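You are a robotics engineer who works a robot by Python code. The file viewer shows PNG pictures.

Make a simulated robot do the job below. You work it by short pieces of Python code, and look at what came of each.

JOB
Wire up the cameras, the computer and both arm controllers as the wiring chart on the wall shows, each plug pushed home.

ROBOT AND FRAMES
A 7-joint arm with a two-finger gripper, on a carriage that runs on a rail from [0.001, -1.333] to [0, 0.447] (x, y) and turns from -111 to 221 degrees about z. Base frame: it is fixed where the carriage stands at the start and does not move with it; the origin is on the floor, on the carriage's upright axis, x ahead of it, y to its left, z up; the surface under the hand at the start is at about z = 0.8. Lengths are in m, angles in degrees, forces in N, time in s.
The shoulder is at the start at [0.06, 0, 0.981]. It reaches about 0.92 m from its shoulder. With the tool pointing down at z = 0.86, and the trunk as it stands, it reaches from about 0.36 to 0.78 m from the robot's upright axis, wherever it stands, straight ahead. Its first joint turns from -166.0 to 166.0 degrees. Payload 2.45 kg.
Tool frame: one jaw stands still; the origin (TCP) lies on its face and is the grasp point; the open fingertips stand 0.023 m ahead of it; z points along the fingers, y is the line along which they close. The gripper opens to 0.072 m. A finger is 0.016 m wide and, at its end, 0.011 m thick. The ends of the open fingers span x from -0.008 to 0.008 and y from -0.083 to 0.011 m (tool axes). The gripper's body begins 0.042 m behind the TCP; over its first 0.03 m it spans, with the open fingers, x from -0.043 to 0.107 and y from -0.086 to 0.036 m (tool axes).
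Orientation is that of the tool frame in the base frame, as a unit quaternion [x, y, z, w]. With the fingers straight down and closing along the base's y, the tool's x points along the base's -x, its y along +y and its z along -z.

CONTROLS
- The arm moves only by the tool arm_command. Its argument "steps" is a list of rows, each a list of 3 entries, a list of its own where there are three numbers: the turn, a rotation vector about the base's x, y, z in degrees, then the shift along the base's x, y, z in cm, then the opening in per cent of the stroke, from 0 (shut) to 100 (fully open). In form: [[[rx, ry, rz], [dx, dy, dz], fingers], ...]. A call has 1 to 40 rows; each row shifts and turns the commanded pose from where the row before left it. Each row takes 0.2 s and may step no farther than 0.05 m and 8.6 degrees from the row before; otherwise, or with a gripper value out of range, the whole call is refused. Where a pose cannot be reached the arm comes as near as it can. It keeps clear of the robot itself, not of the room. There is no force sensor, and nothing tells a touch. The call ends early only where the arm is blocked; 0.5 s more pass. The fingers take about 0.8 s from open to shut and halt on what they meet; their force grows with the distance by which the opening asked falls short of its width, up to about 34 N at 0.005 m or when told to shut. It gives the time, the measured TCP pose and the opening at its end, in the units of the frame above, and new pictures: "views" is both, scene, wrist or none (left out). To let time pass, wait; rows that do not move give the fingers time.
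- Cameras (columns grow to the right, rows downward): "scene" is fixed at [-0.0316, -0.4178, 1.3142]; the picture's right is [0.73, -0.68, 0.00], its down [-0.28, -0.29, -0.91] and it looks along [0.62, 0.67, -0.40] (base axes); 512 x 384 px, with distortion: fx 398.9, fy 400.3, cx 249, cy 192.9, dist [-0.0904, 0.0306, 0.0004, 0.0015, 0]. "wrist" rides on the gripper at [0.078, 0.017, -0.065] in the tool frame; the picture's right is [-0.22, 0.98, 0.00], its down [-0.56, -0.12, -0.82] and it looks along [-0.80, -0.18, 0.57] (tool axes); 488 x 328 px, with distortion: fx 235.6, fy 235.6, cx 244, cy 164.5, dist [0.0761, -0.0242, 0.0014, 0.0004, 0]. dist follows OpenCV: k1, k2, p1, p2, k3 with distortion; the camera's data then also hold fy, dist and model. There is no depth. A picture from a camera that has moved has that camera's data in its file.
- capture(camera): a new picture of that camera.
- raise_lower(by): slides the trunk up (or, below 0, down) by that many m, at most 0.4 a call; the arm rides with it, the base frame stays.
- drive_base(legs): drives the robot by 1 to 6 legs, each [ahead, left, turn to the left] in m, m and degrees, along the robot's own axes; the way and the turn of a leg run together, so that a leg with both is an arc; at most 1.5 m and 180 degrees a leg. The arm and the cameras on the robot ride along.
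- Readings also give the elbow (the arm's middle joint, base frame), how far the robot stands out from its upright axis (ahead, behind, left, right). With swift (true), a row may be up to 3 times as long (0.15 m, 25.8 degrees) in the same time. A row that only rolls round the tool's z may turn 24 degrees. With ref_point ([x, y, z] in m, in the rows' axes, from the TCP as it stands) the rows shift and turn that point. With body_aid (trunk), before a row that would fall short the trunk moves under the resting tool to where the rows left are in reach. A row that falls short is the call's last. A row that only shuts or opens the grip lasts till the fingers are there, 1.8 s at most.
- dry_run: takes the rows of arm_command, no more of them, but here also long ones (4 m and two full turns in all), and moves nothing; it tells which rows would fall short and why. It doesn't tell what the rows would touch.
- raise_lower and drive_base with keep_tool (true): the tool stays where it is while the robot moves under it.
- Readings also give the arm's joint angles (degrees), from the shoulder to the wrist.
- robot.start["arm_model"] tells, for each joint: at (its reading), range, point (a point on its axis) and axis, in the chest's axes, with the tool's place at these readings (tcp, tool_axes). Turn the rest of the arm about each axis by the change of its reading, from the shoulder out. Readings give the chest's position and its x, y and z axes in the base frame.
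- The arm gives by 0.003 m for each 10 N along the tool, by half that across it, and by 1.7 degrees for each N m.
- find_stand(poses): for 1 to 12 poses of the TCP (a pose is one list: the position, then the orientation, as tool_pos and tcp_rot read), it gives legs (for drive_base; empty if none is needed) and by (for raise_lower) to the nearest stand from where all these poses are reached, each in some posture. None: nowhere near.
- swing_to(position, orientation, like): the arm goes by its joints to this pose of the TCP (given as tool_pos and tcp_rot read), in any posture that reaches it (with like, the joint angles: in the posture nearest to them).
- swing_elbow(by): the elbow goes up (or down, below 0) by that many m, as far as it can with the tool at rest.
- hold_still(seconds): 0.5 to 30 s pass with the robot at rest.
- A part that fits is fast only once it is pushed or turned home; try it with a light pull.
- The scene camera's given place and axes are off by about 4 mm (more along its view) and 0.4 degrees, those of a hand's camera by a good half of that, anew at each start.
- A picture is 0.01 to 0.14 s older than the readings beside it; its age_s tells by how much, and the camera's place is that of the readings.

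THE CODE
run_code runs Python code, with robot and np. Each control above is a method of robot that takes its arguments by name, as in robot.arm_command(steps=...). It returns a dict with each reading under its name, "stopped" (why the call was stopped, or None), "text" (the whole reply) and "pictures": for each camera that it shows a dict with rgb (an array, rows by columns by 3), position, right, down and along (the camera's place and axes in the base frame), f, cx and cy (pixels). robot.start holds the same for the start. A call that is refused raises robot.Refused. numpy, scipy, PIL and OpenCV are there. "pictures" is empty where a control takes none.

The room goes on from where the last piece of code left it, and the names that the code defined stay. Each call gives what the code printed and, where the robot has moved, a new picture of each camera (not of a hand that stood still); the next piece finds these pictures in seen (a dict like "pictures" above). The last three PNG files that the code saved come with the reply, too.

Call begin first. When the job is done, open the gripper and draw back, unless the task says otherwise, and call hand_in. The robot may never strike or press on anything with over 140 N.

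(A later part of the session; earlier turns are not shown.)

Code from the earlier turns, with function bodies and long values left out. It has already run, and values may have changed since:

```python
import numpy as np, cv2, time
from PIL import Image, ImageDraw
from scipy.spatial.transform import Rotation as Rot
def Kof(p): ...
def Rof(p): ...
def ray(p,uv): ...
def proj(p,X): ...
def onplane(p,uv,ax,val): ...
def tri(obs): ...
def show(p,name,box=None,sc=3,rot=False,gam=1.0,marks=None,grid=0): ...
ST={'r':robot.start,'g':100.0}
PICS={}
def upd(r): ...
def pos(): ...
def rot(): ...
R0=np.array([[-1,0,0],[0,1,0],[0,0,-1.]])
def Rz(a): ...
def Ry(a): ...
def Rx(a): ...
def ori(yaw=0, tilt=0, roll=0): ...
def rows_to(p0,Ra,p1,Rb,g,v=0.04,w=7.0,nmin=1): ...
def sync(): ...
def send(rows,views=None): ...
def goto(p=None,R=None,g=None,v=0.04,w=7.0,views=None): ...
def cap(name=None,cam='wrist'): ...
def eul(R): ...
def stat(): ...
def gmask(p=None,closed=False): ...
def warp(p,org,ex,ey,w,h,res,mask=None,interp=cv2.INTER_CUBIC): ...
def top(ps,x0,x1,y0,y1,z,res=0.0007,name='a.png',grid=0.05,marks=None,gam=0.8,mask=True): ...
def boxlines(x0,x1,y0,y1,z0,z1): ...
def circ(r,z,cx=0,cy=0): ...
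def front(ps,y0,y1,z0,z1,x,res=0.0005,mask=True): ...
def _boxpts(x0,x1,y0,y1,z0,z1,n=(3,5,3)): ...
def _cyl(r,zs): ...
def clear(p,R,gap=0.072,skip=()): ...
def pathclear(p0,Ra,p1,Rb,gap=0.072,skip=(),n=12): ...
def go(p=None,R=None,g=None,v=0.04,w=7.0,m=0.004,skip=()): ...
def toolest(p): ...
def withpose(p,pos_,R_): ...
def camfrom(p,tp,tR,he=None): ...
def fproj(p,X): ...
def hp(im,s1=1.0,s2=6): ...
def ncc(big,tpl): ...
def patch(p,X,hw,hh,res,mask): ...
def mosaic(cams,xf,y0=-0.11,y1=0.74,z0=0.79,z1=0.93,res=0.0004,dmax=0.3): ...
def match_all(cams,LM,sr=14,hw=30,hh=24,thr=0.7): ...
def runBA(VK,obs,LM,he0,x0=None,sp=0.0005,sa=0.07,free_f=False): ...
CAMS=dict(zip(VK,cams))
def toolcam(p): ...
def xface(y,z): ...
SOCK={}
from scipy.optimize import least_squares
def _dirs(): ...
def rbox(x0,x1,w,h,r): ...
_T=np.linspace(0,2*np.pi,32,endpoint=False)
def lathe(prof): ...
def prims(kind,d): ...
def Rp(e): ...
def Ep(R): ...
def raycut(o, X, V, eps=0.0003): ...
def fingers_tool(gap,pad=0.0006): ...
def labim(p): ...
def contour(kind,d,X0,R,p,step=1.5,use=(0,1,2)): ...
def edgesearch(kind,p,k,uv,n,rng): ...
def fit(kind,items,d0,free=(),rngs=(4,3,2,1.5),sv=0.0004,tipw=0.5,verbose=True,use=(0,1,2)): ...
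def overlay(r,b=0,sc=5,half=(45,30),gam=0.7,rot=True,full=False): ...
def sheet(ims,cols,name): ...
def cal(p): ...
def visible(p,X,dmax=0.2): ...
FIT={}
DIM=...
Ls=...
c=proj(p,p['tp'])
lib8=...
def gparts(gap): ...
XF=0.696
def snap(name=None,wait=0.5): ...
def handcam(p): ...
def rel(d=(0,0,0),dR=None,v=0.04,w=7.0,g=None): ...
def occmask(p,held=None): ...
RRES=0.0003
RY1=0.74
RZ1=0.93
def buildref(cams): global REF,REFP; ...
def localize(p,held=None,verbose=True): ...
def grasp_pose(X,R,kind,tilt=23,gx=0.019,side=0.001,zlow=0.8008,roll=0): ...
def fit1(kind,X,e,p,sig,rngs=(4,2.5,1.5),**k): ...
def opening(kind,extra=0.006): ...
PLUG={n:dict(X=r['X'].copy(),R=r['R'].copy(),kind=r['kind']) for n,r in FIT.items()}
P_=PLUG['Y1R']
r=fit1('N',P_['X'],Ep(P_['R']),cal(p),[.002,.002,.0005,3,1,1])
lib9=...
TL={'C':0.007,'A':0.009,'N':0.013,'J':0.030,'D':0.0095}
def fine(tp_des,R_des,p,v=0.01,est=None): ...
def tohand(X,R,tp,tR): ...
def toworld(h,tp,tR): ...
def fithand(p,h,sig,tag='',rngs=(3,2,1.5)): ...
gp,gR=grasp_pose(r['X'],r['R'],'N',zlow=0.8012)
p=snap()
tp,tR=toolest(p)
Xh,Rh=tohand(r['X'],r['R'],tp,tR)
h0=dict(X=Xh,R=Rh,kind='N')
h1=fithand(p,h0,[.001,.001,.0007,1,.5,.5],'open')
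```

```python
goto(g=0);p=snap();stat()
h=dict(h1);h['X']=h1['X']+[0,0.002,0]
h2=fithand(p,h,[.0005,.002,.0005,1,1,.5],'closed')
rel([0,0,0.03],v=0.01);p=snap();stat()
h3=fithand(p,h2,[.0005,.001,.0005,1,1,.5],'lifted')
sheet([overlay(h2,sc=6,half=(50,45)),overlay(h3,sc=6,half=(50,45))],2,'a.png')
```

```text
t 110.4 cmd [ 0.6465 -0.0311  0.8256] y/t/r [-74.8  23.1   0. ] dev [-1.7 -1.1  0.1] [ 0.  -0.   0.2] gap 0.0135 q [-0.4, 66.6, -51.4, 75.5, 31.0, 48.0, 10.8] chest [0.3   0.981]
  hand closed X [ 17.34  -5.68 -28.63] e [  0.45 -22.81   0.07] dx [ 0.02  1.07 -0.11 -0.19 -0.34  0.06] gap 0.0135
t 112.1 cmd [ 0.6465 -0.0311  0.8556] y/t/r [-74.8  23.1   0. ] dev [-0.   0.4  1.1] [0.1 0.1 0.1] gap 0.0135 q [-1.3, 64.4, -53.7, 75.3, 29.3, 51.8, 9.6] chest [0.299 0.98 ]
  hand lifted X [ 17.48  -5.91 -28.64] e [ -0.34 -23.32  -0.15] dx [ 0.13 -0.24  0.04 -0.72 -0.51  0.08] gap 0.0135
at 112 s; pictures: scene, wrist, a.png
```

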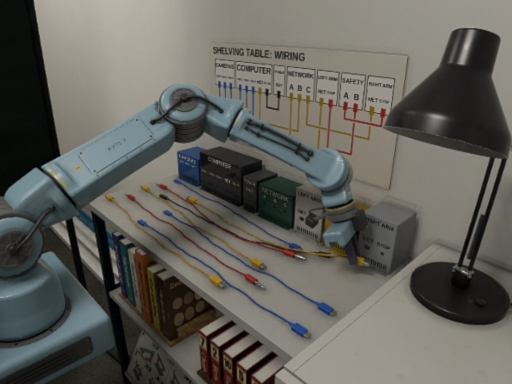

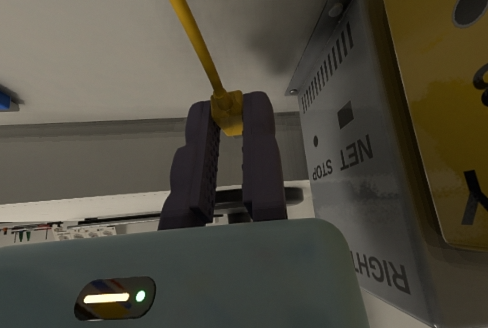

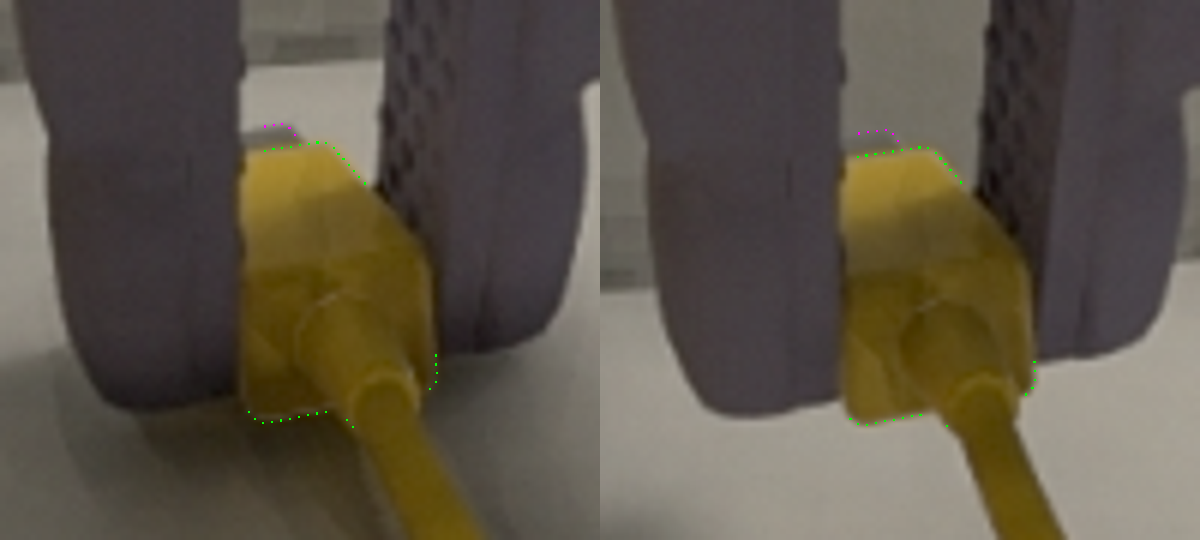

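```python
lib10=r'''
HSIG=[.0004,.0006,.0004,0.15,0.7,0.15]
def tool_for(h,X,R=np.eye(3)):
    Hh=R@h['R'].T;return X-Hh@h['X'],Hh@R0
def sock_pose(h,sk,gapx,off=(0,0)):
    # gapx: distance of the plug body's front from the box face
    return tool_for(h,SOCK[sk]+[-gapx,off[0],off[1]])
def square(h):
    h=dict(h);e=Ep(h['R']);h['R']=Rp([0,e[1],0]);return h
def measure(h,sk,refit=True,tag='',wait=0.5,sig=None):
    p=snap(wait=wait)
    if refit:
        r=fit1(h['kind'],h['X'],Ep(h['R']),handcam(p),HSIG if sig is None else sig,rngs=(2.5,1.5),verbose=False,tipw=0.3)
    else: r=h
    tp,tR,n=localize(p,r,verbose=False);X,R=toworld(r,tp,tR);S=SOCK[sk]
    tip=X+R[:,0]*TL[h['kind']]
    m=dict(p=p,h=r,tp=tp,tR=tR,X=X,R=R,tip=tip,n=n,gapx=S[0]-X[0],err=(tip-S)[1:],cp=ST['cp'].copy())
    print('%s gap %.2f tip x %.2f y %.2f z %.2f | ang'%(tag,m['gapx']*1e3,*((tip-S)*1e3)),np.round(Ep(R),1),'| inhand',np.round(r['dx'],1)[[0,1,2,4]] if refit else '','| lag',np.round((tp-ST['cp'])*1e3,2),'n',n)
    ST['m']=m;return m
def correct(m,sk,gapx,off=(0,0),ang=True,v=0.01):
    if ang:
        tp,tR=sock_pose(m['h'],sk,gapx,off);return rel(tp-m['tp'],tR@m['tR'].T,v=v,w=3)
    return rel([m['gapx']-gapx,off[0]-m['err'][0],off[1]-m['err'][1]],v=v)
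def sockview(m,sk,sc=6,half=(55,45),gam=0.7):
    p=m['p'];q=camfrom(p,m['tp'],m['tR']);S=SOCK[sk];k=m['h']['kind'];d=DIM[k]
    c=(fproj(q,S)+fproj(q,m['X']-m['R'][:,0]*0.025))/2
    if k in'JD': o=np.c_[0*_T,np.cos(_T),np.sin(_T)]*(d[5]/2+.0006)
    else: o=np.array([[0,a*(d[5]/2+.0006),b*(d[6]/2+.0006)] for a,b in((1,1),(1,-1),(-1,-1),(-1,1),(1,1))])
    box=np.round([c[0]-half[0],c[1]-half[1]]).astype(int);box=[box[0],box[1],box[0]+2*half[0],box[1]+2*half[1]]
    I=show(p,None,box=box,sc=sc,gam=gam);D=ImageDraw.Draw(I);f=lambda u:((u[0]-box[0]+.5)*sc,(u[1]-box[1]+.5)*sc)
    D.line([f(u) for u in fproj(q,S+o)],fill=(0,255,255))
    for kk,i,j,t,uv,n in contour(k,d,m['X'],m['R'],q):
        for u in uv:
            x,y=f(u);D.rectangle([x-.6,y-.6,x+.6,y+.6],fill=(0,255,0) if kk!=1 else (255,0,255))
    return I.rotate(180)
'''
open('lib10.py','w').write(lib10); exec(lib10)
h=square(h3);h['X']=np.array([17.4,-5.8,-28.63])*1e-3;h['R']=Rp([0,-23.0,0]);sk='RNET'
tp,tR=sock_pose(h,sk,0.0);print(clear(tp,tR,0.02)[:4])
tp,tR=sock_pose(h,sk,0.045);go(tp,tR,v=0.02,w=6)
tp,tR=sock_pose(h,sk,0.023);go(tp,tR,v=0.01)
m=measure(h,sk);stat()
sockview(m,sk).save('a.png')
```

```text
[(0.0052, 'motor', 'ra'), (0.0109, 'finger', 'ra'), (0.0182, 'finger', 'saf'), (0.0223, 'motor', 'saf')]
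 gap 21.82 tip x -8.82 y -0.97 z 1.44 | ang [ 0.2  0.4 -0. ] | inhand [-0.1 -0.1  0.   0.2] | lag [ 1.17 -0.98  1.28] n 15
t 116.7 cmd [ 0.6463 -0.0297  0.8645] y/t/r [-0. 23.  0.] dev [ 0.3 -1.   0.4] [-0.2 -0.2  0.2] gap 0.0135 q [27.6, 50.8, -8.9, 79.1, 23.7, 40.7, -68.4] chest [0.299 0.981]
at 117 s; pictures: scene, wrist, a.png
```

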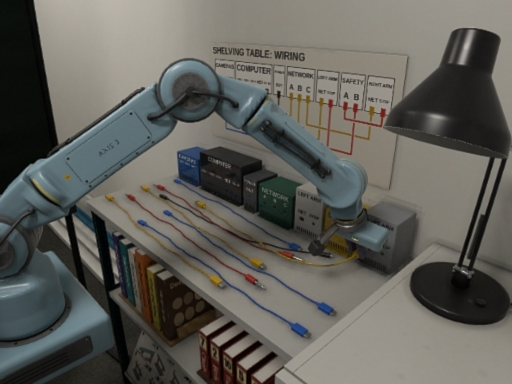

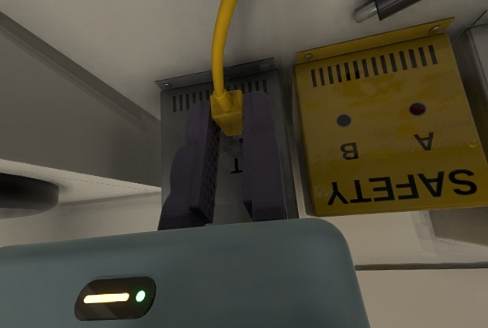

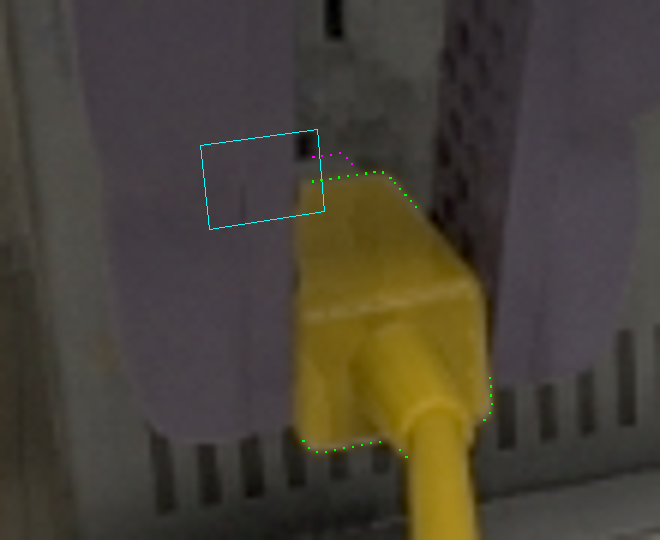

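```python
correct(m,sk,0.018);m=measure(h,sk)
correct(m,sk,0.016,ang=False);m=measure(h,sk)
correct(m,sk,0.0145,ang=False);m=measure(h,sk)
sockview(m,sk).save('a.png')
```

```text
gap 17.83 tip x -4.83 y 0.91 z -0.33 | ang [ 0.2 -0.4 -0. ] | inhand [-0.1 -0.1 -0.   0.2] | lag [ 1.44 -0.25  1.23] n 15
 gap 16.37 tip x -3.37 y -0.44 z -0.43 | ang [ 0.2 -0.4 -0. ] | inhand [-0.1 -0.1 -0.   0.2] | lag [ 1.08 -0.7   0.78] n 14
 gap 14.21 tip x -1.21 y -0.45 z 0.20 | ang [ 0.2 -0.4 -0. ] | inhand [-0.1 -0.1 -0.   0.2] | lag [ 1.38 -1.11  1.  ] n 14
at 120 s; pictures: scene, wrist, a.png
```

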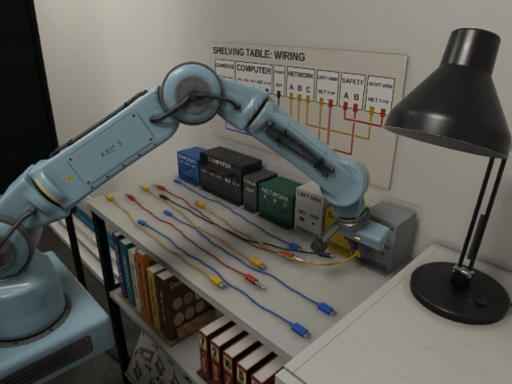

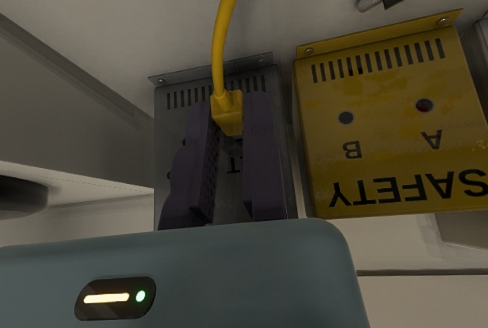

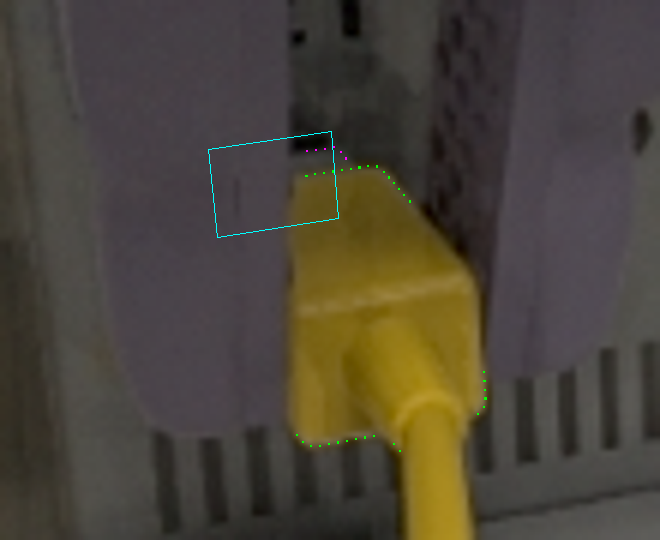

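```python
rel([0.001,0.0003,-0.0001]);m=measure(h,sk)
for i in range(5):
    rel([0.002,0,0]);m=measure(h,sk)
    if (m['tp']-m['cp'])[0]<-0.0005: break
sockview(m,sk).save('a.png')
```

```text
gap 12.76 tip x 0.24 y 0.07 z 0.30 | ang [ 0.2 -0.4 -0. ] | inhand [-0.1 -0.1  0.   0.2] | lag [ 1.84 -0.87  1.2 ] n 15
 gap 11.31 tip x 1.69 y 0.04 z 0.57 | ang [ 0.2 -0.3 -0.1] | inhand [-0.1 -0.1 -0.   0.2] | lag [ 1.25 -0.88  1.4 ] n 15
 gap 10.19 tip x 2.81 y 0.29 z 0.55 | ang [ 0.2 -0.5 -0. ] | inhand [-0.  -0.1 -0.   0.2] | lag [ 0.42 -0.68  1.53] n 15
 gap 7.86 tip x 5.13 y 0.29 z 0.48 | ang [ 0.2 -0.4 -0. ] | inhand [-0.  -0.1 -0.   0.2] | lag [ 0.71 -0.64  1.41] n 15
 gap 6.63 tip x 6.37 y 0.28 z 0.66 | ang [ 0.1 -0.5 -0. ] | inhand [-0.1 -0.1  0.1  0.3] | lag [ 0.02 -0.66  1.6 ] n 15
 gap 5.49 tip x 7.51 y 0.19 z 0.52 | ang [ 0.3 -0.7  0. ] | inhand [-0.  -0.1 -0.   0.2] | lag [-0.84 -0.85  1.64] n 15
at 126 s; pictures: scene, wrist, a.png
```

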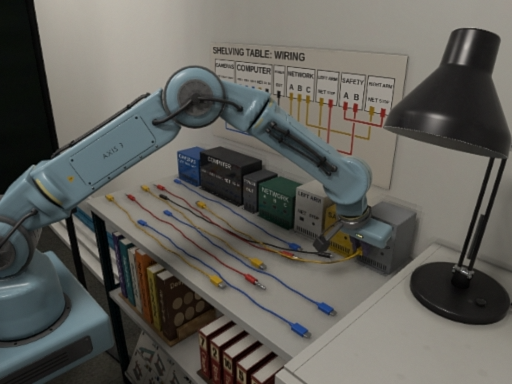

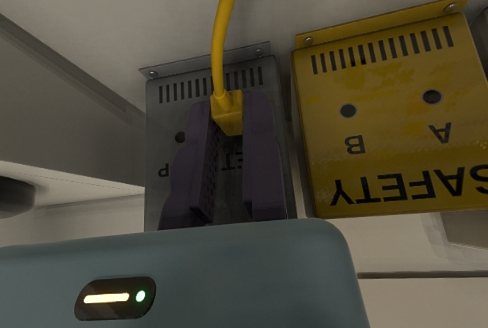

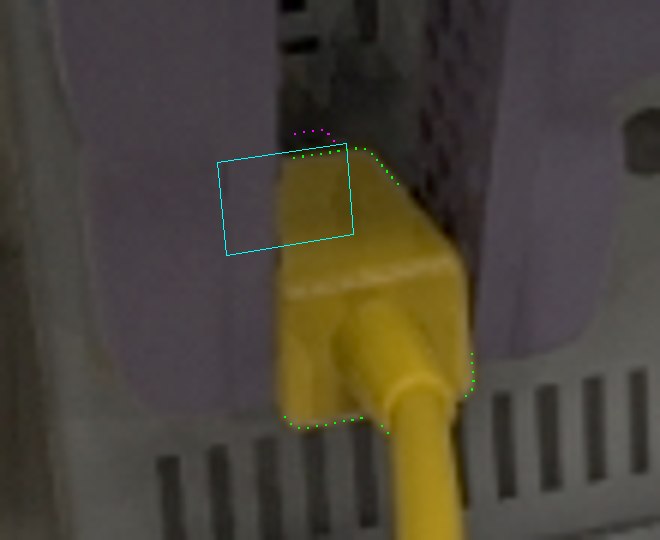

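```python
rel([0.0015,0,-0.0004]);m=measure(h,sk)
for i in range(6):
    g0=m['gapx']
    rel([0.0015,0,0]);m=measure(h,sk)
    if (m['tp']-m['cp'])[0]<-0.003: break
stat()
sockview(m,sk).save('a.png')
```

```text
gap 5.01 tip x 7.99 y 0.15 z 0.45 | ang [ 0.2 -0.8  0.1] | inhand [-0.  -0.1 -0.1  0.1] | lag [-1.85 -0.88  2.05] n 15
 gap 4.57 tip x 8.43 y 0.16 z 0.43 | ang [ 0.1 -0.9  0.1] | inhand [-0.  -0.1 -0.1  0.1] | lag [-2.84 -0.77  2.11] n 15
 gap 2.07 tip x 10.93 y 0.16 z 0.38 | ang [ 0.1 -0.8  0. ] | inhand [-0.  -0.1 -0.1  0. ] | lag [-1.9  -0.72  1.99] n 15
 gap 0.31 tip x 12.69 y 0.12 z 0.35 | ang [ 0.2 -0.8  0.1] | inhand [-0.  -0.1 -0.1  0.1] | lag [-1.65 -0.87  1.91] n 14
 gap 0.19 tip x 12.80 y 0.10 z 0.32 | ang [ 0.2 -0.8  0.1] | inhand [-0.  -0.1 -0.1  0.1] | lag [-3.   -0.87  1.95] n 14
t 130.5 cmd [ 0.6724 -0.0288  0.8635] y/t/r [-0.2 22.6  0. ] dev [-4.2  0.2  1.3] [0.1 0.6 0.3] gap 0.0135 q [25.6, 53.8, -11.0, 72.6, 20.8, 45.5, -65.4] chest [0.3  0.98]
at 131 s; pictures: scene, wrist, a.png
```

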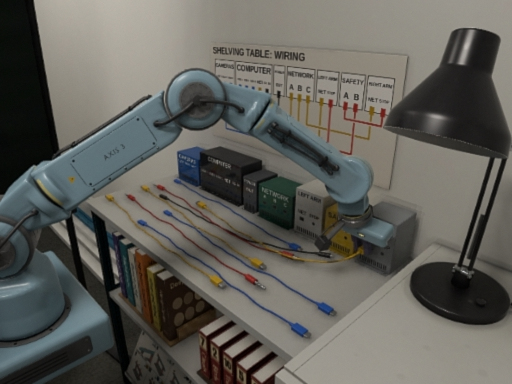

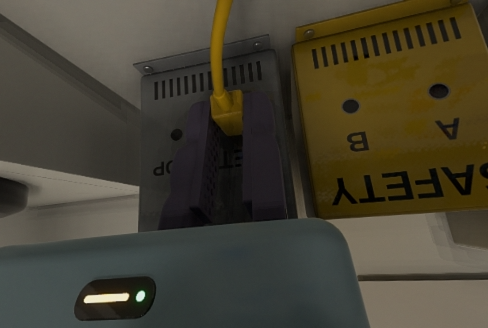

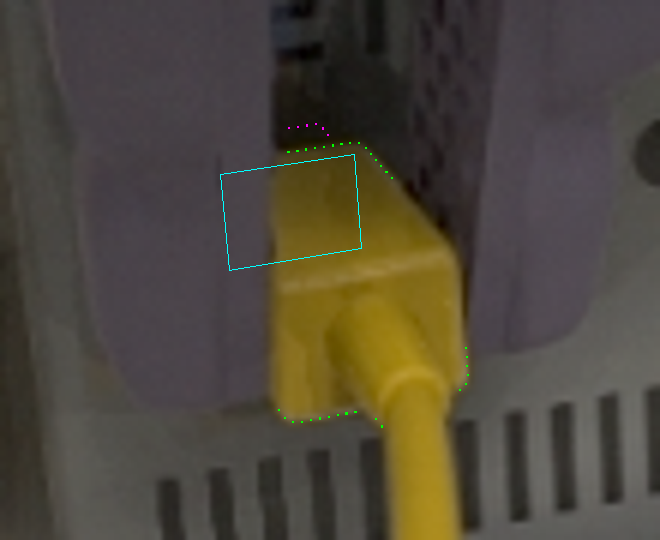

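```python
rel([0.0015,0,0]);m=measure(h,sk,tag='push')
lag0=np.array([1.3,-0.8,1.2])*1e-3
rel(m['tp']-lag0-ST['cp'],v=0.003);m=measure(h,sk,tag='neutral')
rel([-0.0015,0,0]);m=measure(h,sk,tag='pull')
rel([0.002,0,0]);m=measure(h,sk,tag='back')
```

```text
push gap 0.17 tip x 12.83 y 0.09 z 0.26 | ang [ 0.1 -1.1  0.2] | inhand [-0.  -0.1 -0.1  0. ] | lag [-4.41 -0.86  2.05] n 14
neutral gap 0.13 tip x 12.87 y 0.10 z 0.38 | ang [ 0.2 -0.4  0.1] | inhand [-0.1 -0.1 -0.1  0.1] | lag [ 1.11 -0.81  0.82] n 15
pull gap 0.18 tip x 12.82 y 0.09 z 0.41 | ang [ 0.1 -0.2  0.1] | inhand [-0.1 -0.1 -0.1  0.1] | lag [ 2.51 -0.79  0.71] n 15
back gap 0.19 tip x 12.81 y 0.08 z 0.35 | ang [ 0.1 -0.4  0.2] | inhand [-0.1 -0.1 -0.1  0.1] | lag [ 0.58 -0.81  0.86] n 14
at 135 s; pictures: scene, wrist
```

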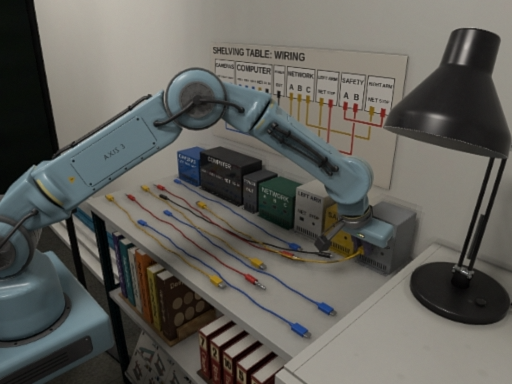

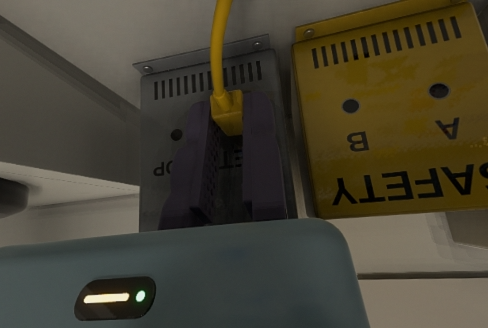

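```python
lib11=r'''
def release(kind,extra=0.006):
    goto(g=opening(kind,extra));rel([0,0.002,0],v=0.002)
    rel([-0.012,0,0.03],v=0.01);rel([-0.03,0,0.02],v=0.02)
def survey(ys,x=0.50,z=1.0,t=-25,name='a.png',box=(0.36,0.72,-0.13,0.76),res=0.0007,g=100):
    ps=[]
    for y in ys:
        go([x,y,z],ori(0,t),g=g);ps.append(cal(snap(wait=0)))
    ST['sv']=ps
    return top(ps,*box,0.805,res=res,name=name)
'''
open('lib11.py','w').write(lib11); exec(lib11)
DONE={}
release('N');DONE['RNET']='Y1R'
go([0.58,-0.02,0.90],ori(-10,5),g=100);p=snap()
show(p,'b.png',sc=2,rot=True,gam=0.7)
go([0.55,0.0,0.98],ori(0,-10))
survey([0.0,0.12,0.3,0.45,0.6]);
```

```text
at 146 s; pictures: scene, wrist, b.png, a.png
```

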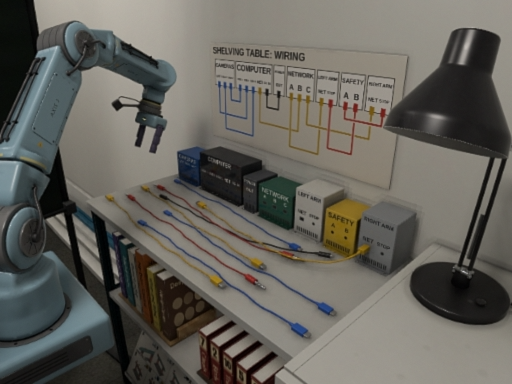

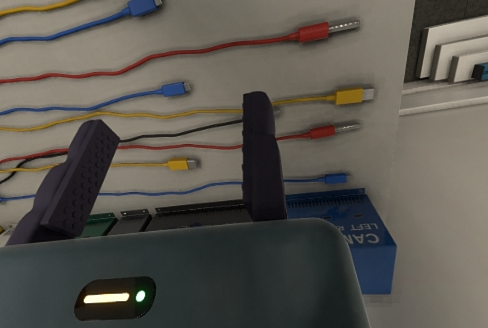

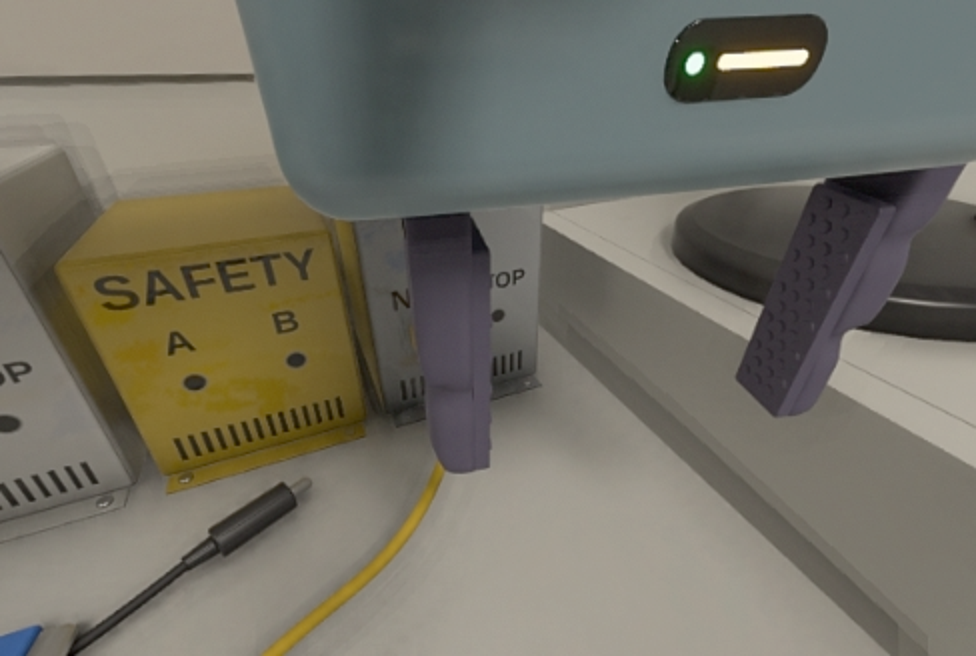

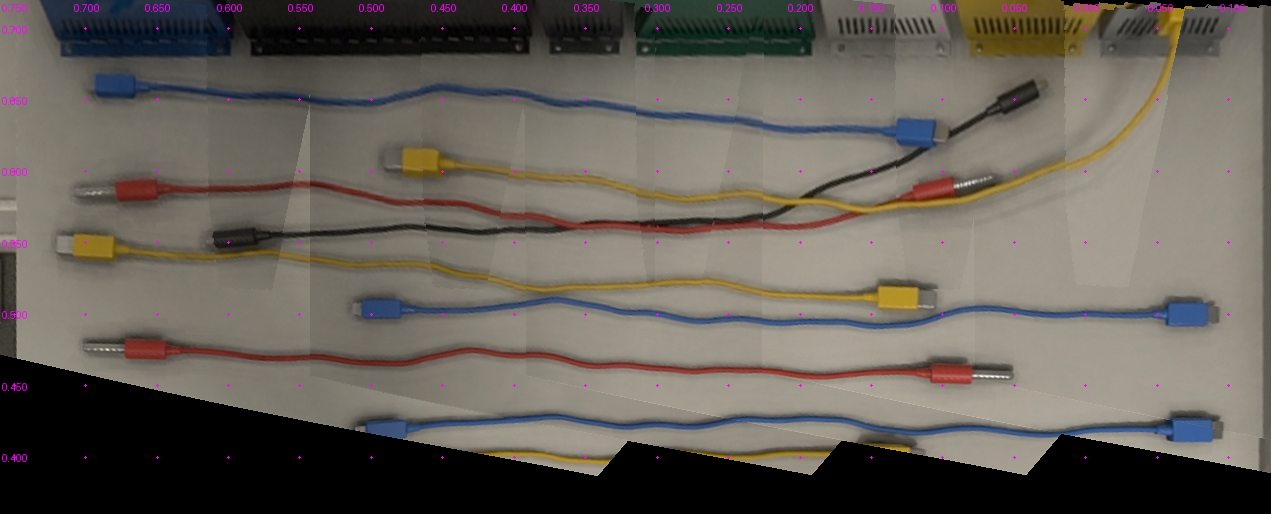

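```python
def tip_pose(xy,R,zlow=0.802,y=0.0):
    # tool pose whose lowest rear fingertip edge (middle) is at xy
    c=R@np.array([0.008,y,0.023]);return np.array([xy[0],xy[1],zlow])-c
Ra=ori(0,27);pa=tip_pose((0.6735,0.680),Ra,0.8025)
Rb=ori(-30,22);pb=tip_pose((0.634,0.672),Rb,0.802)
print(clear(pa,Ra,0)[:3],clear(pb,Rb,0)[:3],pathclear(pa,Ra,pb,Rb,0,skip=[('finger','shelf')]))
go([0.6,0.68,0.9],Ra,g=0)
go(pa+[0,0,0.02],Ra,v=0.02);p=snap();tp,tR,n=localize(p);print((tp-ST['cp'])*1e3)
fine(pa,Ra,p,v=0.005,est=(tp,tR));p=snap();tp,tR,n=localize(p);print((tp-pa)*1e3)
show(p,'a.png',sc=3,rot=True,gam=0.7,box=(130,0,400,180))
```

```text
[(0.0025, 'finger', 'shelf'), (0.0074, 'motor', 'cam'), (0.0077, 'finger', 'cam')] [(0.002, 'finger', 'shelf'), (0.0276, 'motor', 'cam'), (0.0363, 'cam', 'shelf')] (0.0089, 'motor', 'cam')
  loc n 13 rms 0.09 d [-0.1 -0.7  0.6] [0.03 0.02 0.03]
[-0.5072  0.1224  0.7649]
  loc n 6 rms 0.13 d [-0.2 -0.3 -0.2] [0.05 0.02 0.03]
[ 0.579   0.1554 -1.0088]
at 152 s; pictures: scene, wrist, a.png
```

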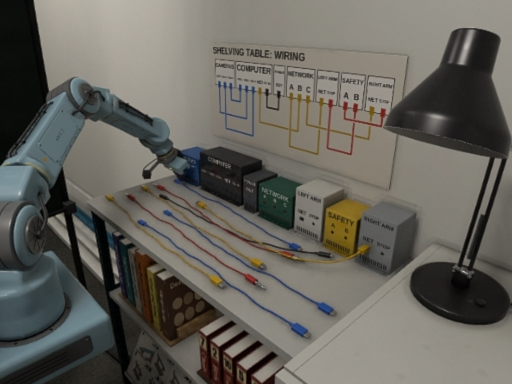

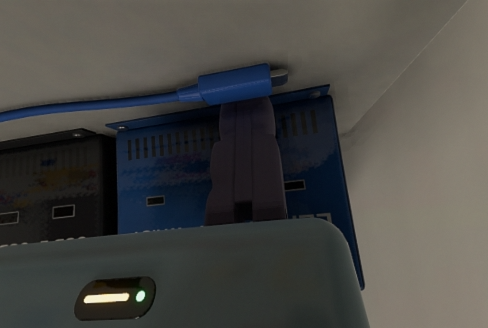

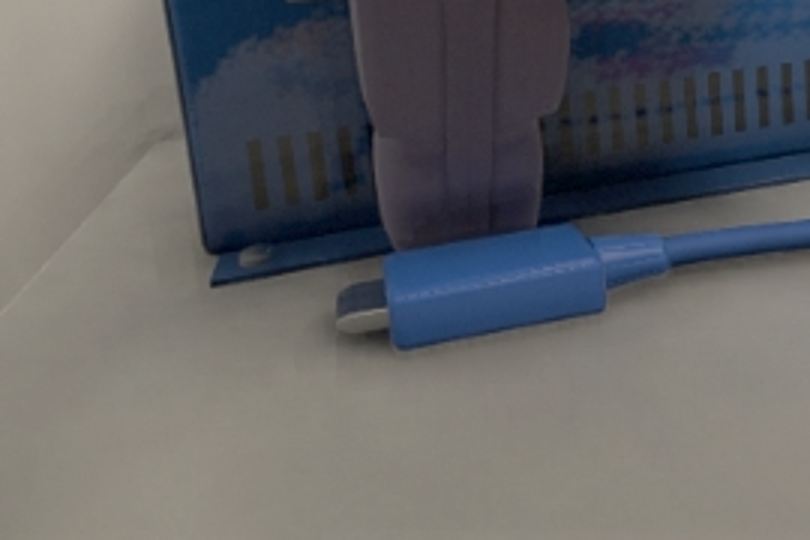

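```python
rel([0,-0.006,0.0005],v=0.003)
pb=tip_pose((0.634,0.668),Rb,0.802)
go(pb,Rb,v=0.004,w=3,m=0.001);p=snap()
rel([0.003,-0.002,0.0],v=0.003);rel([0,0,0.04],v=0.01)
go([0.62,0.62,0.875],ori(0,-5),g=60);p=snap()
lib12=r'''
def look(c,ps=None,z=0.805,half=(0.07,0.09),res=0.0003,name='a.png',marks=None):
    ps=ps or [cal(ST['p'])]
    return top(ps,c[0]-half[0],c[0]+half[0],c[1]-half[1],c[1]+half[1],z,res=res,name=name,grid=0.02,marks=marks,mask=occmask(ps[-1]))
'''
open('lib12.py','w').write(lib12); exec(lib12)
look((0.63,0.66))
```

```text
at 161 s; pictures: scene, wrist, a.png
```

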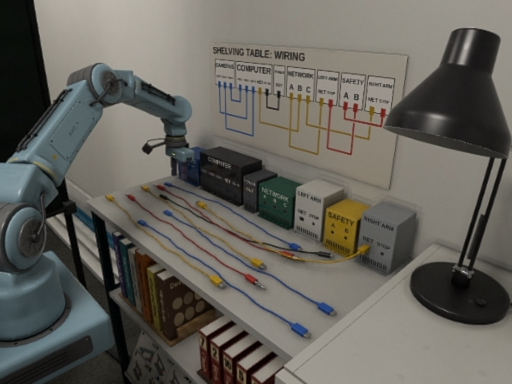

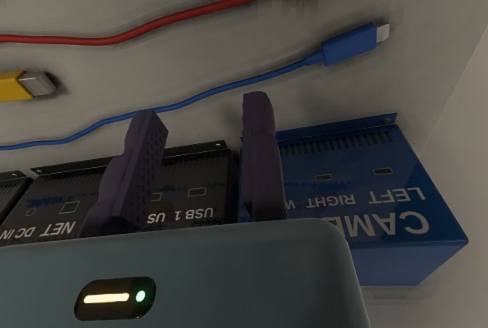

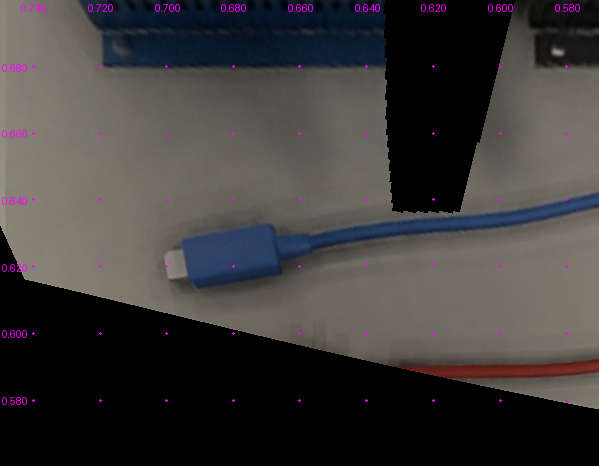

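```python
go([0.58,0.5,0.95],ori(0,-10),g=100)
go([0.58,0.17,0.93],ori(0,-20))
go([0.585,0.15,0.87],ori(0,-20));p1=snap()
go([0.585,0.045,0.87],ori(0,-20));p2=snap()
look((0.61,0.10),[cal(p1),cal(p2)],half=(0.07,0.12))
r=fit('J',[dict(X=np.array([0.590,0.094,0.8066]),e=[-78,0,0],views=[cal(p1),cal(p2)],sig=[.003,.003,.001,5,3,1])],DIM['J'],rngs=(6,4,2,1.5))[1][0];print(r['X'],r['e'])
rA=fit('A',[dict(X=PLUG['B1A']['X'],e=Ep(PLUG['B1A']['R']),views=[cal(p1),cal(p2)],sig=[.003,.003,.001,5,3,3])],DIM['A'])[1][0];print(rA['X'],rA['e'])
sheet([overlay(r,0,sc=3,half=(60,35)),overlay(r,1,sc=3,half=(60,35)),overlay(rA,0,sc=3,half=(60,35)),overlay(rA,1,sc=3,half=(60,35))],2,'b.png')
```

```text
J n 276 rms 0.59 
[0.5904 0.0917 0.8057] [-77.5438   1.6585   0.0571]
A n 186 rms 0.42 
[0.6258 0.1049 0.8076] [-96.4504   5.6798  -7.2071]
at 167 s; pictures: scene, wrist, a.png, b.png
```

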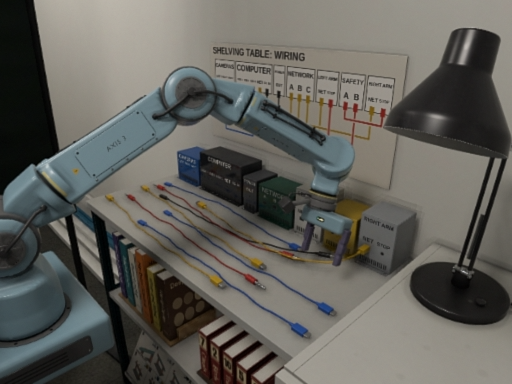

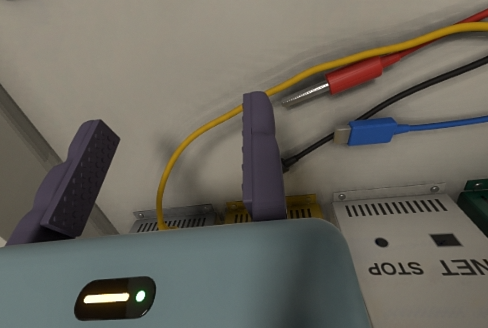

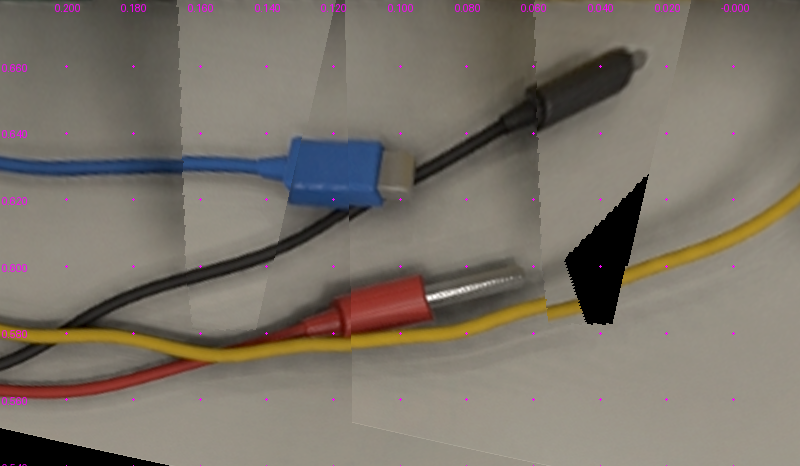

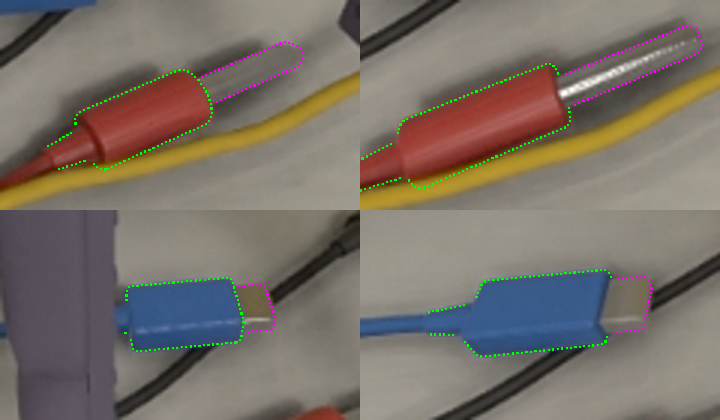

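```python
go([0.58,0.15,0.95],ori(0,-10));go([0.57,0.62,0.95],ori(0,-10))
go([0.585,0.62,0.875],ori(0,-20));p=snap()
rR=fit1('J',[0.587,0.679,0.8066],[92,0,0],cal(p),[.003,.003,.0005,5,1,1],rngs=(6,4,2,1.5));print(rR['X'],rR['e'])
rC=fit1('C',[0.621,0.693,0.804],[100,0,0],cal(p),[.003,.003,.0005,5,1,1]);print(rC['X'],rC['e'])
look((0.59,0.66),marks=[rR['X'],rC['X']])
```

```text
J n 153 rms 0.41 
[0.5861 0.6794 0.8065] [93.4449  0.0875  0.0009]
C n 104 rms 0.40 
[0.6215 0.6934 0.8038] [99.8532  0.0591  0.1082]
at 173 s; pictures: scene, wrist, a.png
```

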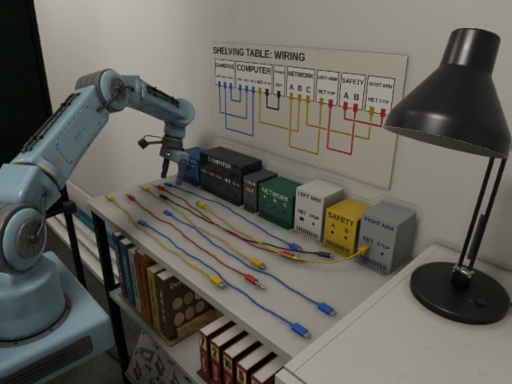

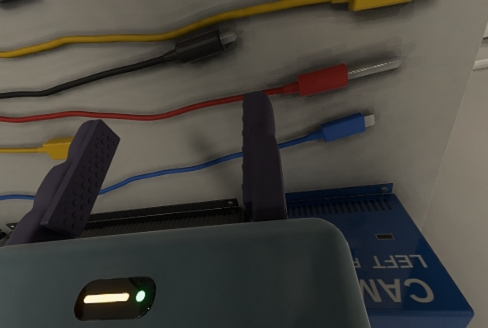

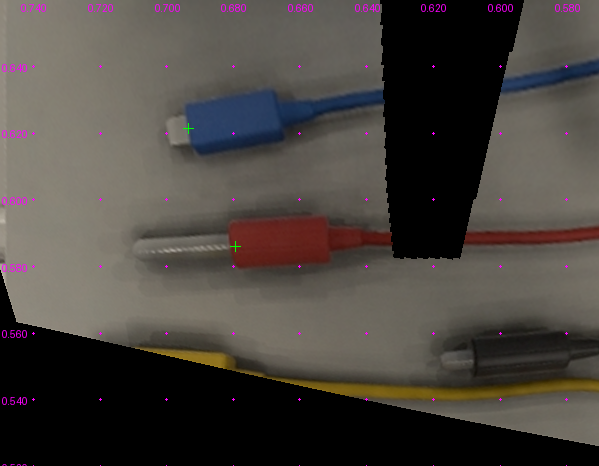

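```python
def sweep(a,b,yaw=0,tilt=5,zlow=0.8015,v=0.005,up=0.035):
    R=ori(yaw,tilt);pa=tip_pose(a,R,zlow);pb=tip_pose(b,R,zlow)
    go(pa+[0,0,up],R,g=0,v=0.03);p=snap();tp,tR=toolest(p);off=tp-ST['cp']
    go(pa-off,R,v=0.008,m=-0.002);go(pb-off,R,v=v,m=-0.002)
    d=(pa-pb)/np.linalg.norm(pa-pb)
    rel(d*0.002);rel([0,0,up],v=0.012)
sweep((0.5975,0.657),(0.573,0.657))
sweep((0.638,0.652),(0.601,0.652),tilt=10)
go([0.585,0.62,0.875],ori(0,-20));p=snap()
look((0.59,0.66))
```

```text
at 187 s; pictures: scene, wrist, a.png
```

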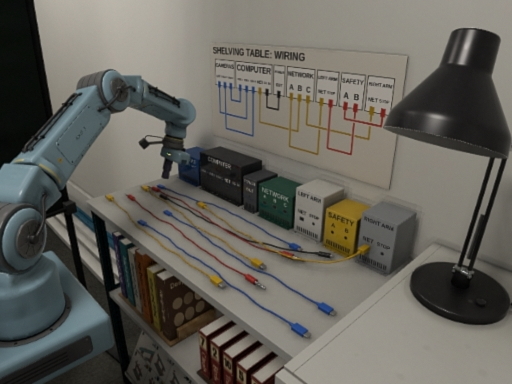

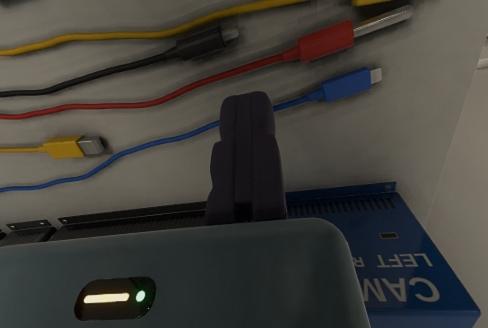

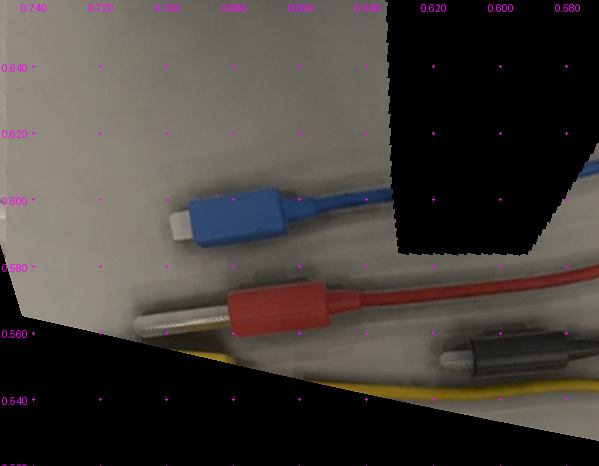

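```python
lib13=r'''
def hover(kind,X,e,tilt=22,gx=0.019,side=0.0005,extra=0.005,up=0.03,sig=None,zlow=0.8010,rngs=(5,3,2,1.5)):
    gp,gR=grasp_pose(np.array(X),Rp(e),kind,tilt,gx,side,zlow)
    c=clear(gp,gR,DIM[kind][1]+extra,skip=[('finger','shelf')])[0]
    if c[0]<0.003: raise RuntimeError('grasp too close %s'%(c,))
    zs=max(ST['cp'][2],0.93) if np.linalg.norm(ST['cp'][:2]-gp[:2])>0.03 or abs(eul(ST['cR'])[0]-e[0])>20 else None
    if zs:
        if ST['cp'][2]<zs-0.005: go([ST['cp'][0],ST['cp'][1],zs])
        go([min(gp[0],0.59),gp[1],zs],gR,g=opening(kind,extra))
    go(gp+[0,0,up],gR,g=opening(kind,extra),v=0.025);p=snap()
    r=fit1(kind,X,e,cal(p),sig or [.002,.002,.0005,3,1,1],rngs=rngs)
    print('  plug',r['X'],np.round(r['e'],1),'dx',np.round(r['dx'],1),'clear',c)
    ST['hv']=(r,p,dict(tilt=tilt,gx=gx,side=side,zlow=zlow));return r
def descend():
    r,p,a=ST['hv'];kind=r['kind'];gp,gR=grasp_pose(r['X'],r['R'],kind,**a)
    fine(gp+[0,0,0.004],gR,p,v=0.007);p=snap()
    o=np.mean([toolest(q)[0]-q['cp'] for q in (p,ST['hv'][1])],0)
    goto(gp-o,v=0.002);p=snap();tp,tR=toolest(p);print('  down err',np.round((tp-gp)*1e3,1))
    tp=(tp+gp)/2
    Xh,Rh=tohand(r['X'],r['R'],tp,tR)
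    ST['h1']=fithand(p,dict(X=Xh,R=Rh,kind=kind),[.0007,.001,.0007,1,.4,.5],'open');return ST['h1']
def grab(lift=0.03):
    h1=ST['h1'];kind=h1['kind'];goto(g=0);p=snap()
    h=square(h1);h['X']=h1['X'].copy();h['X'][1]=-(p['gap']-DIM[kind][1]/2)+0.0002
    h2=fithand(p,h,[.0005,.0006,.0005,.2,1,.2],'closed')
    rel([0,0,lift],v=0.01);p=snap()
    h3=fithand(p,square(h2),[.0004,.0006,.0004,.2,1,.2],'lifted')
    ST['h']=square(h3);return h2,h3
'''
open('lib13.py','w').write(lib13); exec(lib13)
r=hover('C',[0.5935,0.692,0.804],[100,0,0],side=0.0);stat()
h1=descend()
sheet([overlay(r,sc=5,half=(60,50)),overlay(h1,sc=5,half=(60,50))],2,'a.png')
```

```text
C n 93 rms 0.69 
  plug [0.5912 0.6921 0.8034] [98.4 -0.  -0.4] dx [ 0.5  2.2 -0.6 -1.6 -0.  -0.4] clear (0.0103, 'body', 'cam')
t 193.5 cmd [0.5919 0.6637 0.8553] y/t/r [100.  22.  -0.] dev [-0.1 -1.1 -0.2] [0.1 0.  0. ] gap 0.018 q [-19.4, 53.3, 16.2, 76.8, -2.2, 51.6, -92.8] chest [0.3  0.98]
  down err [-0.6 -0.4 -0.2]
  hand open X [ 17.87  -7.26 -30.48] e [  0.12 -22.1   -0.39] dx [ 0.05 -0.42  0.29  0.23  0.1  -0.02] gap 0.018
at 197 s; pictures: scene, wrist, a.png
```

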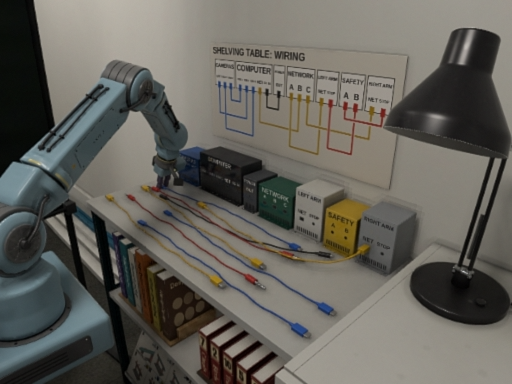

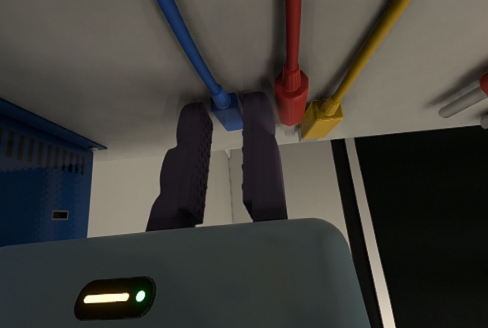

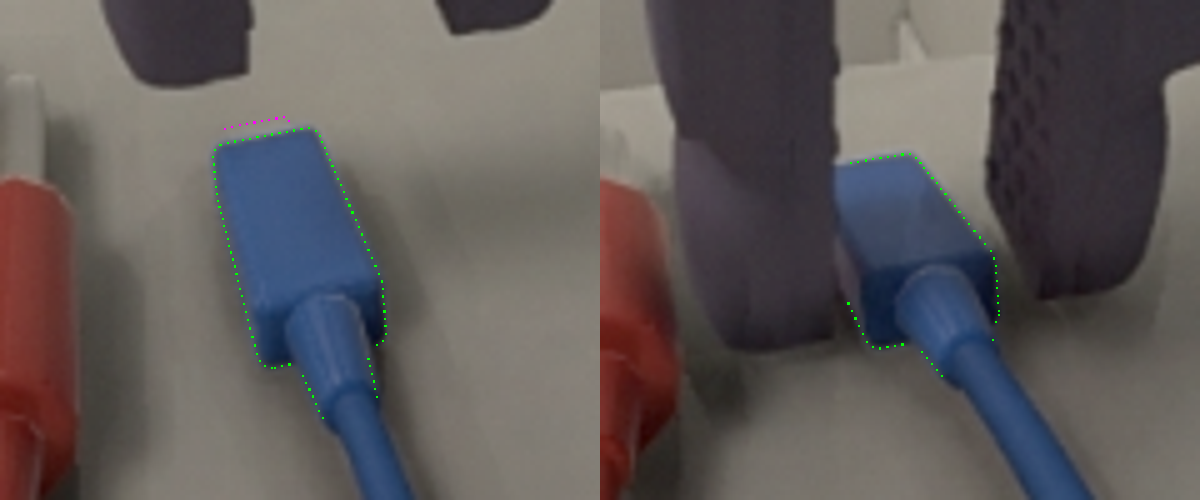

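```python
lib14=r'''
def align(h,sk,off=(0,0),tol=0.00035):
    k=h['kind'];T=TL[k];lags=[]
    tp,tR=sock_pose(h,sk,T+0.010,off);go(tp,tR,v=0.01,w=4)
    m=measure(h,sk,tag='a')
    if m['n']<3: raise RuntimeError('no localisation')
    correct(m,sk,T+0.006,off);m=measure(h,sk,tag='a');lags.append(m['tp']-m['cp'])
    for gx in (0.004,0.0028,0.0018,0.0018,0.0018):
        lag=0.5*np.mean(lags,0)+0.5*lags[-1]
        want=m['tp']+np.array([m['gapx']-T-gx,off[0]-m['err'][0],off[1]-m['err'][1]])
        rel(want-lag-ST['cp']);m=measure(h,sk,tag='a');lags.append(m['tp']-m['cp'])
        if gx<0.002 and np.abs(m['err']-off).max()<tol: break
    ST['lag0']=np.mean(lags,0);return m
def feed(h,sk,off=(0,0),step=0.0015,maxlag=0.0055,entrylag=0.0022,n=40):
    m=ST['m'];T=TL[h['kind']];lag0=ST['lag0'];first=True
    for i in range(n):
        depth=T-m['gapx'];d=np.array([step if depth<0.004 or m['gapx']<0.006 else 0.003,0,0])
        if depth<0.0: d[1:]=0.6*(np.array(off)-m['err'])
        else: d[1:]=0.3*(m['tp']-m['cp']-lag0)[1:]*(np.abs((m['tp']-m['cp']-lag0)[1:])>0.0004)
        rel(d);g0=m['gapx'];m=measure(h,sk,tag='f');L=-(m['tp']-m['cp']-lag0)[0];depth=T-m['gapx']
        if m['n']<3: return 'lost'
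        if m['gapx']<0.0012 and g0-m['gapx']<0.0003 and L>0.0035: return 'home'
        if depth<0.002 and L>entrylag: return 'entry blocked'
        if L>maxlag: return 'stuck'
    return 'ran out'
def neutral(h,sk,dx=0.0,tag='neutral'):
    m=ST['m'];rel(m['tp']-ST['lag0']-ST['cp']+[dx,0,0],v=0.003);return measure(h,sk,tag=tag)
def pulltest(h,sk,d=0.0012):
    m=neutral(h,sk);g=m['gapx']
    rel([-d,0,0]);m=measure(h,sk,tag='pull');ok=m['gapx']-g<0.0004
    rel([d+0.002,0,0]);m=measure(h,sk,tag='press')
    m=neutral(h,sk,0.0004);return ok
'''
open('lib14.py','w').write(lib14); exec(lib14)
h2,h3=grab(0.04);h=ST['h'];sk='WRIST'
tp,tR=sock_pose(h,sk,0.0);print(clear(tp,tR,0.02)[:2])
tp,tR=sock_pose(h,sk,0.06);go(tp+[0,0.01,0.015],tR,v=0.015,w=5)
m=align(h,sk)
sheet([overlay(h3,sc=5,half=(55,45)),sockview(m,sk,sc=5)],2,'a.png')
```

```text
hand closed X [ 17.93  -4.84 -30.47] e [  0.01 -22.1    0.  ] dx [ 0.05  0.41  0.03  0.01 -0.   -0.  ] gap 0.0119
  hand lifted X [ 17.96  -5.04 -30.38] e [ -0.05 -21.9   -0.01] dx [-0.   -0.2   0.1  -0.04  0.21  0.  ] gap 0.0119
[(0.005, 'motor', 'comp'), (0.012, 'finger', 'cam')]
a gap 16.74 tip x -9.74 y -1.28 z -0.14 | ang [0.4 0.8 0.1] | inhand [-0.1  0.   0.1  0.6] | lag [ 0.29 -1.55 -0.33] n 23
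a gap 13.00 tip x -6.00 y 0.50 z 0.29 | ang [-0.1 -0.3 -0.2] | inhand [-0.1  0.   0.1  0.6] | lag [ 0.34 -0.9   0.03] n 23
a gap 11.02 tip x -4.02 y -0.07 z -0.50 | ang [-0.1 -0.2 -0.2] | inhand [-0.1  0.   0.   0.6] | lag [ 0.35 -0.97 -0.42] n 23
a gap 9.57 tip x -2.57 y -0.05 z 0.44 | ang [-0.1 -0.4 -0.2] | inhand [-0.1  0.   0.   0.5] | lag [ 0.57 -1.01  0.16] n 24
a gap 9.57 tip x -2.57 y -0.02 z 0.51 | ang [-0.1 -0.4 -0.2] | inhand [-0.1  0.   0.1  0.5] | lag [-0.29 -1.01  0.52] n 24
a gap 8.81 tip x -1.81 y -0.72 z 0.41 | ang [-0.1 -0.3 -0.2] | inhand [-0.1  0.   0.   0.5] | lag [-0.05 -1.73  0.71] n 24
a gap 8.69 tip x -1.69 y -0.09 z -0.08 | ang [-0.1 -0.5 -0.2] | inhand [-0.1 -0.   0.1  0.4] | lag [ 0.16 -1.47  0.36] n 24
at 213 s; pictures: scene, wrist, a.png
```

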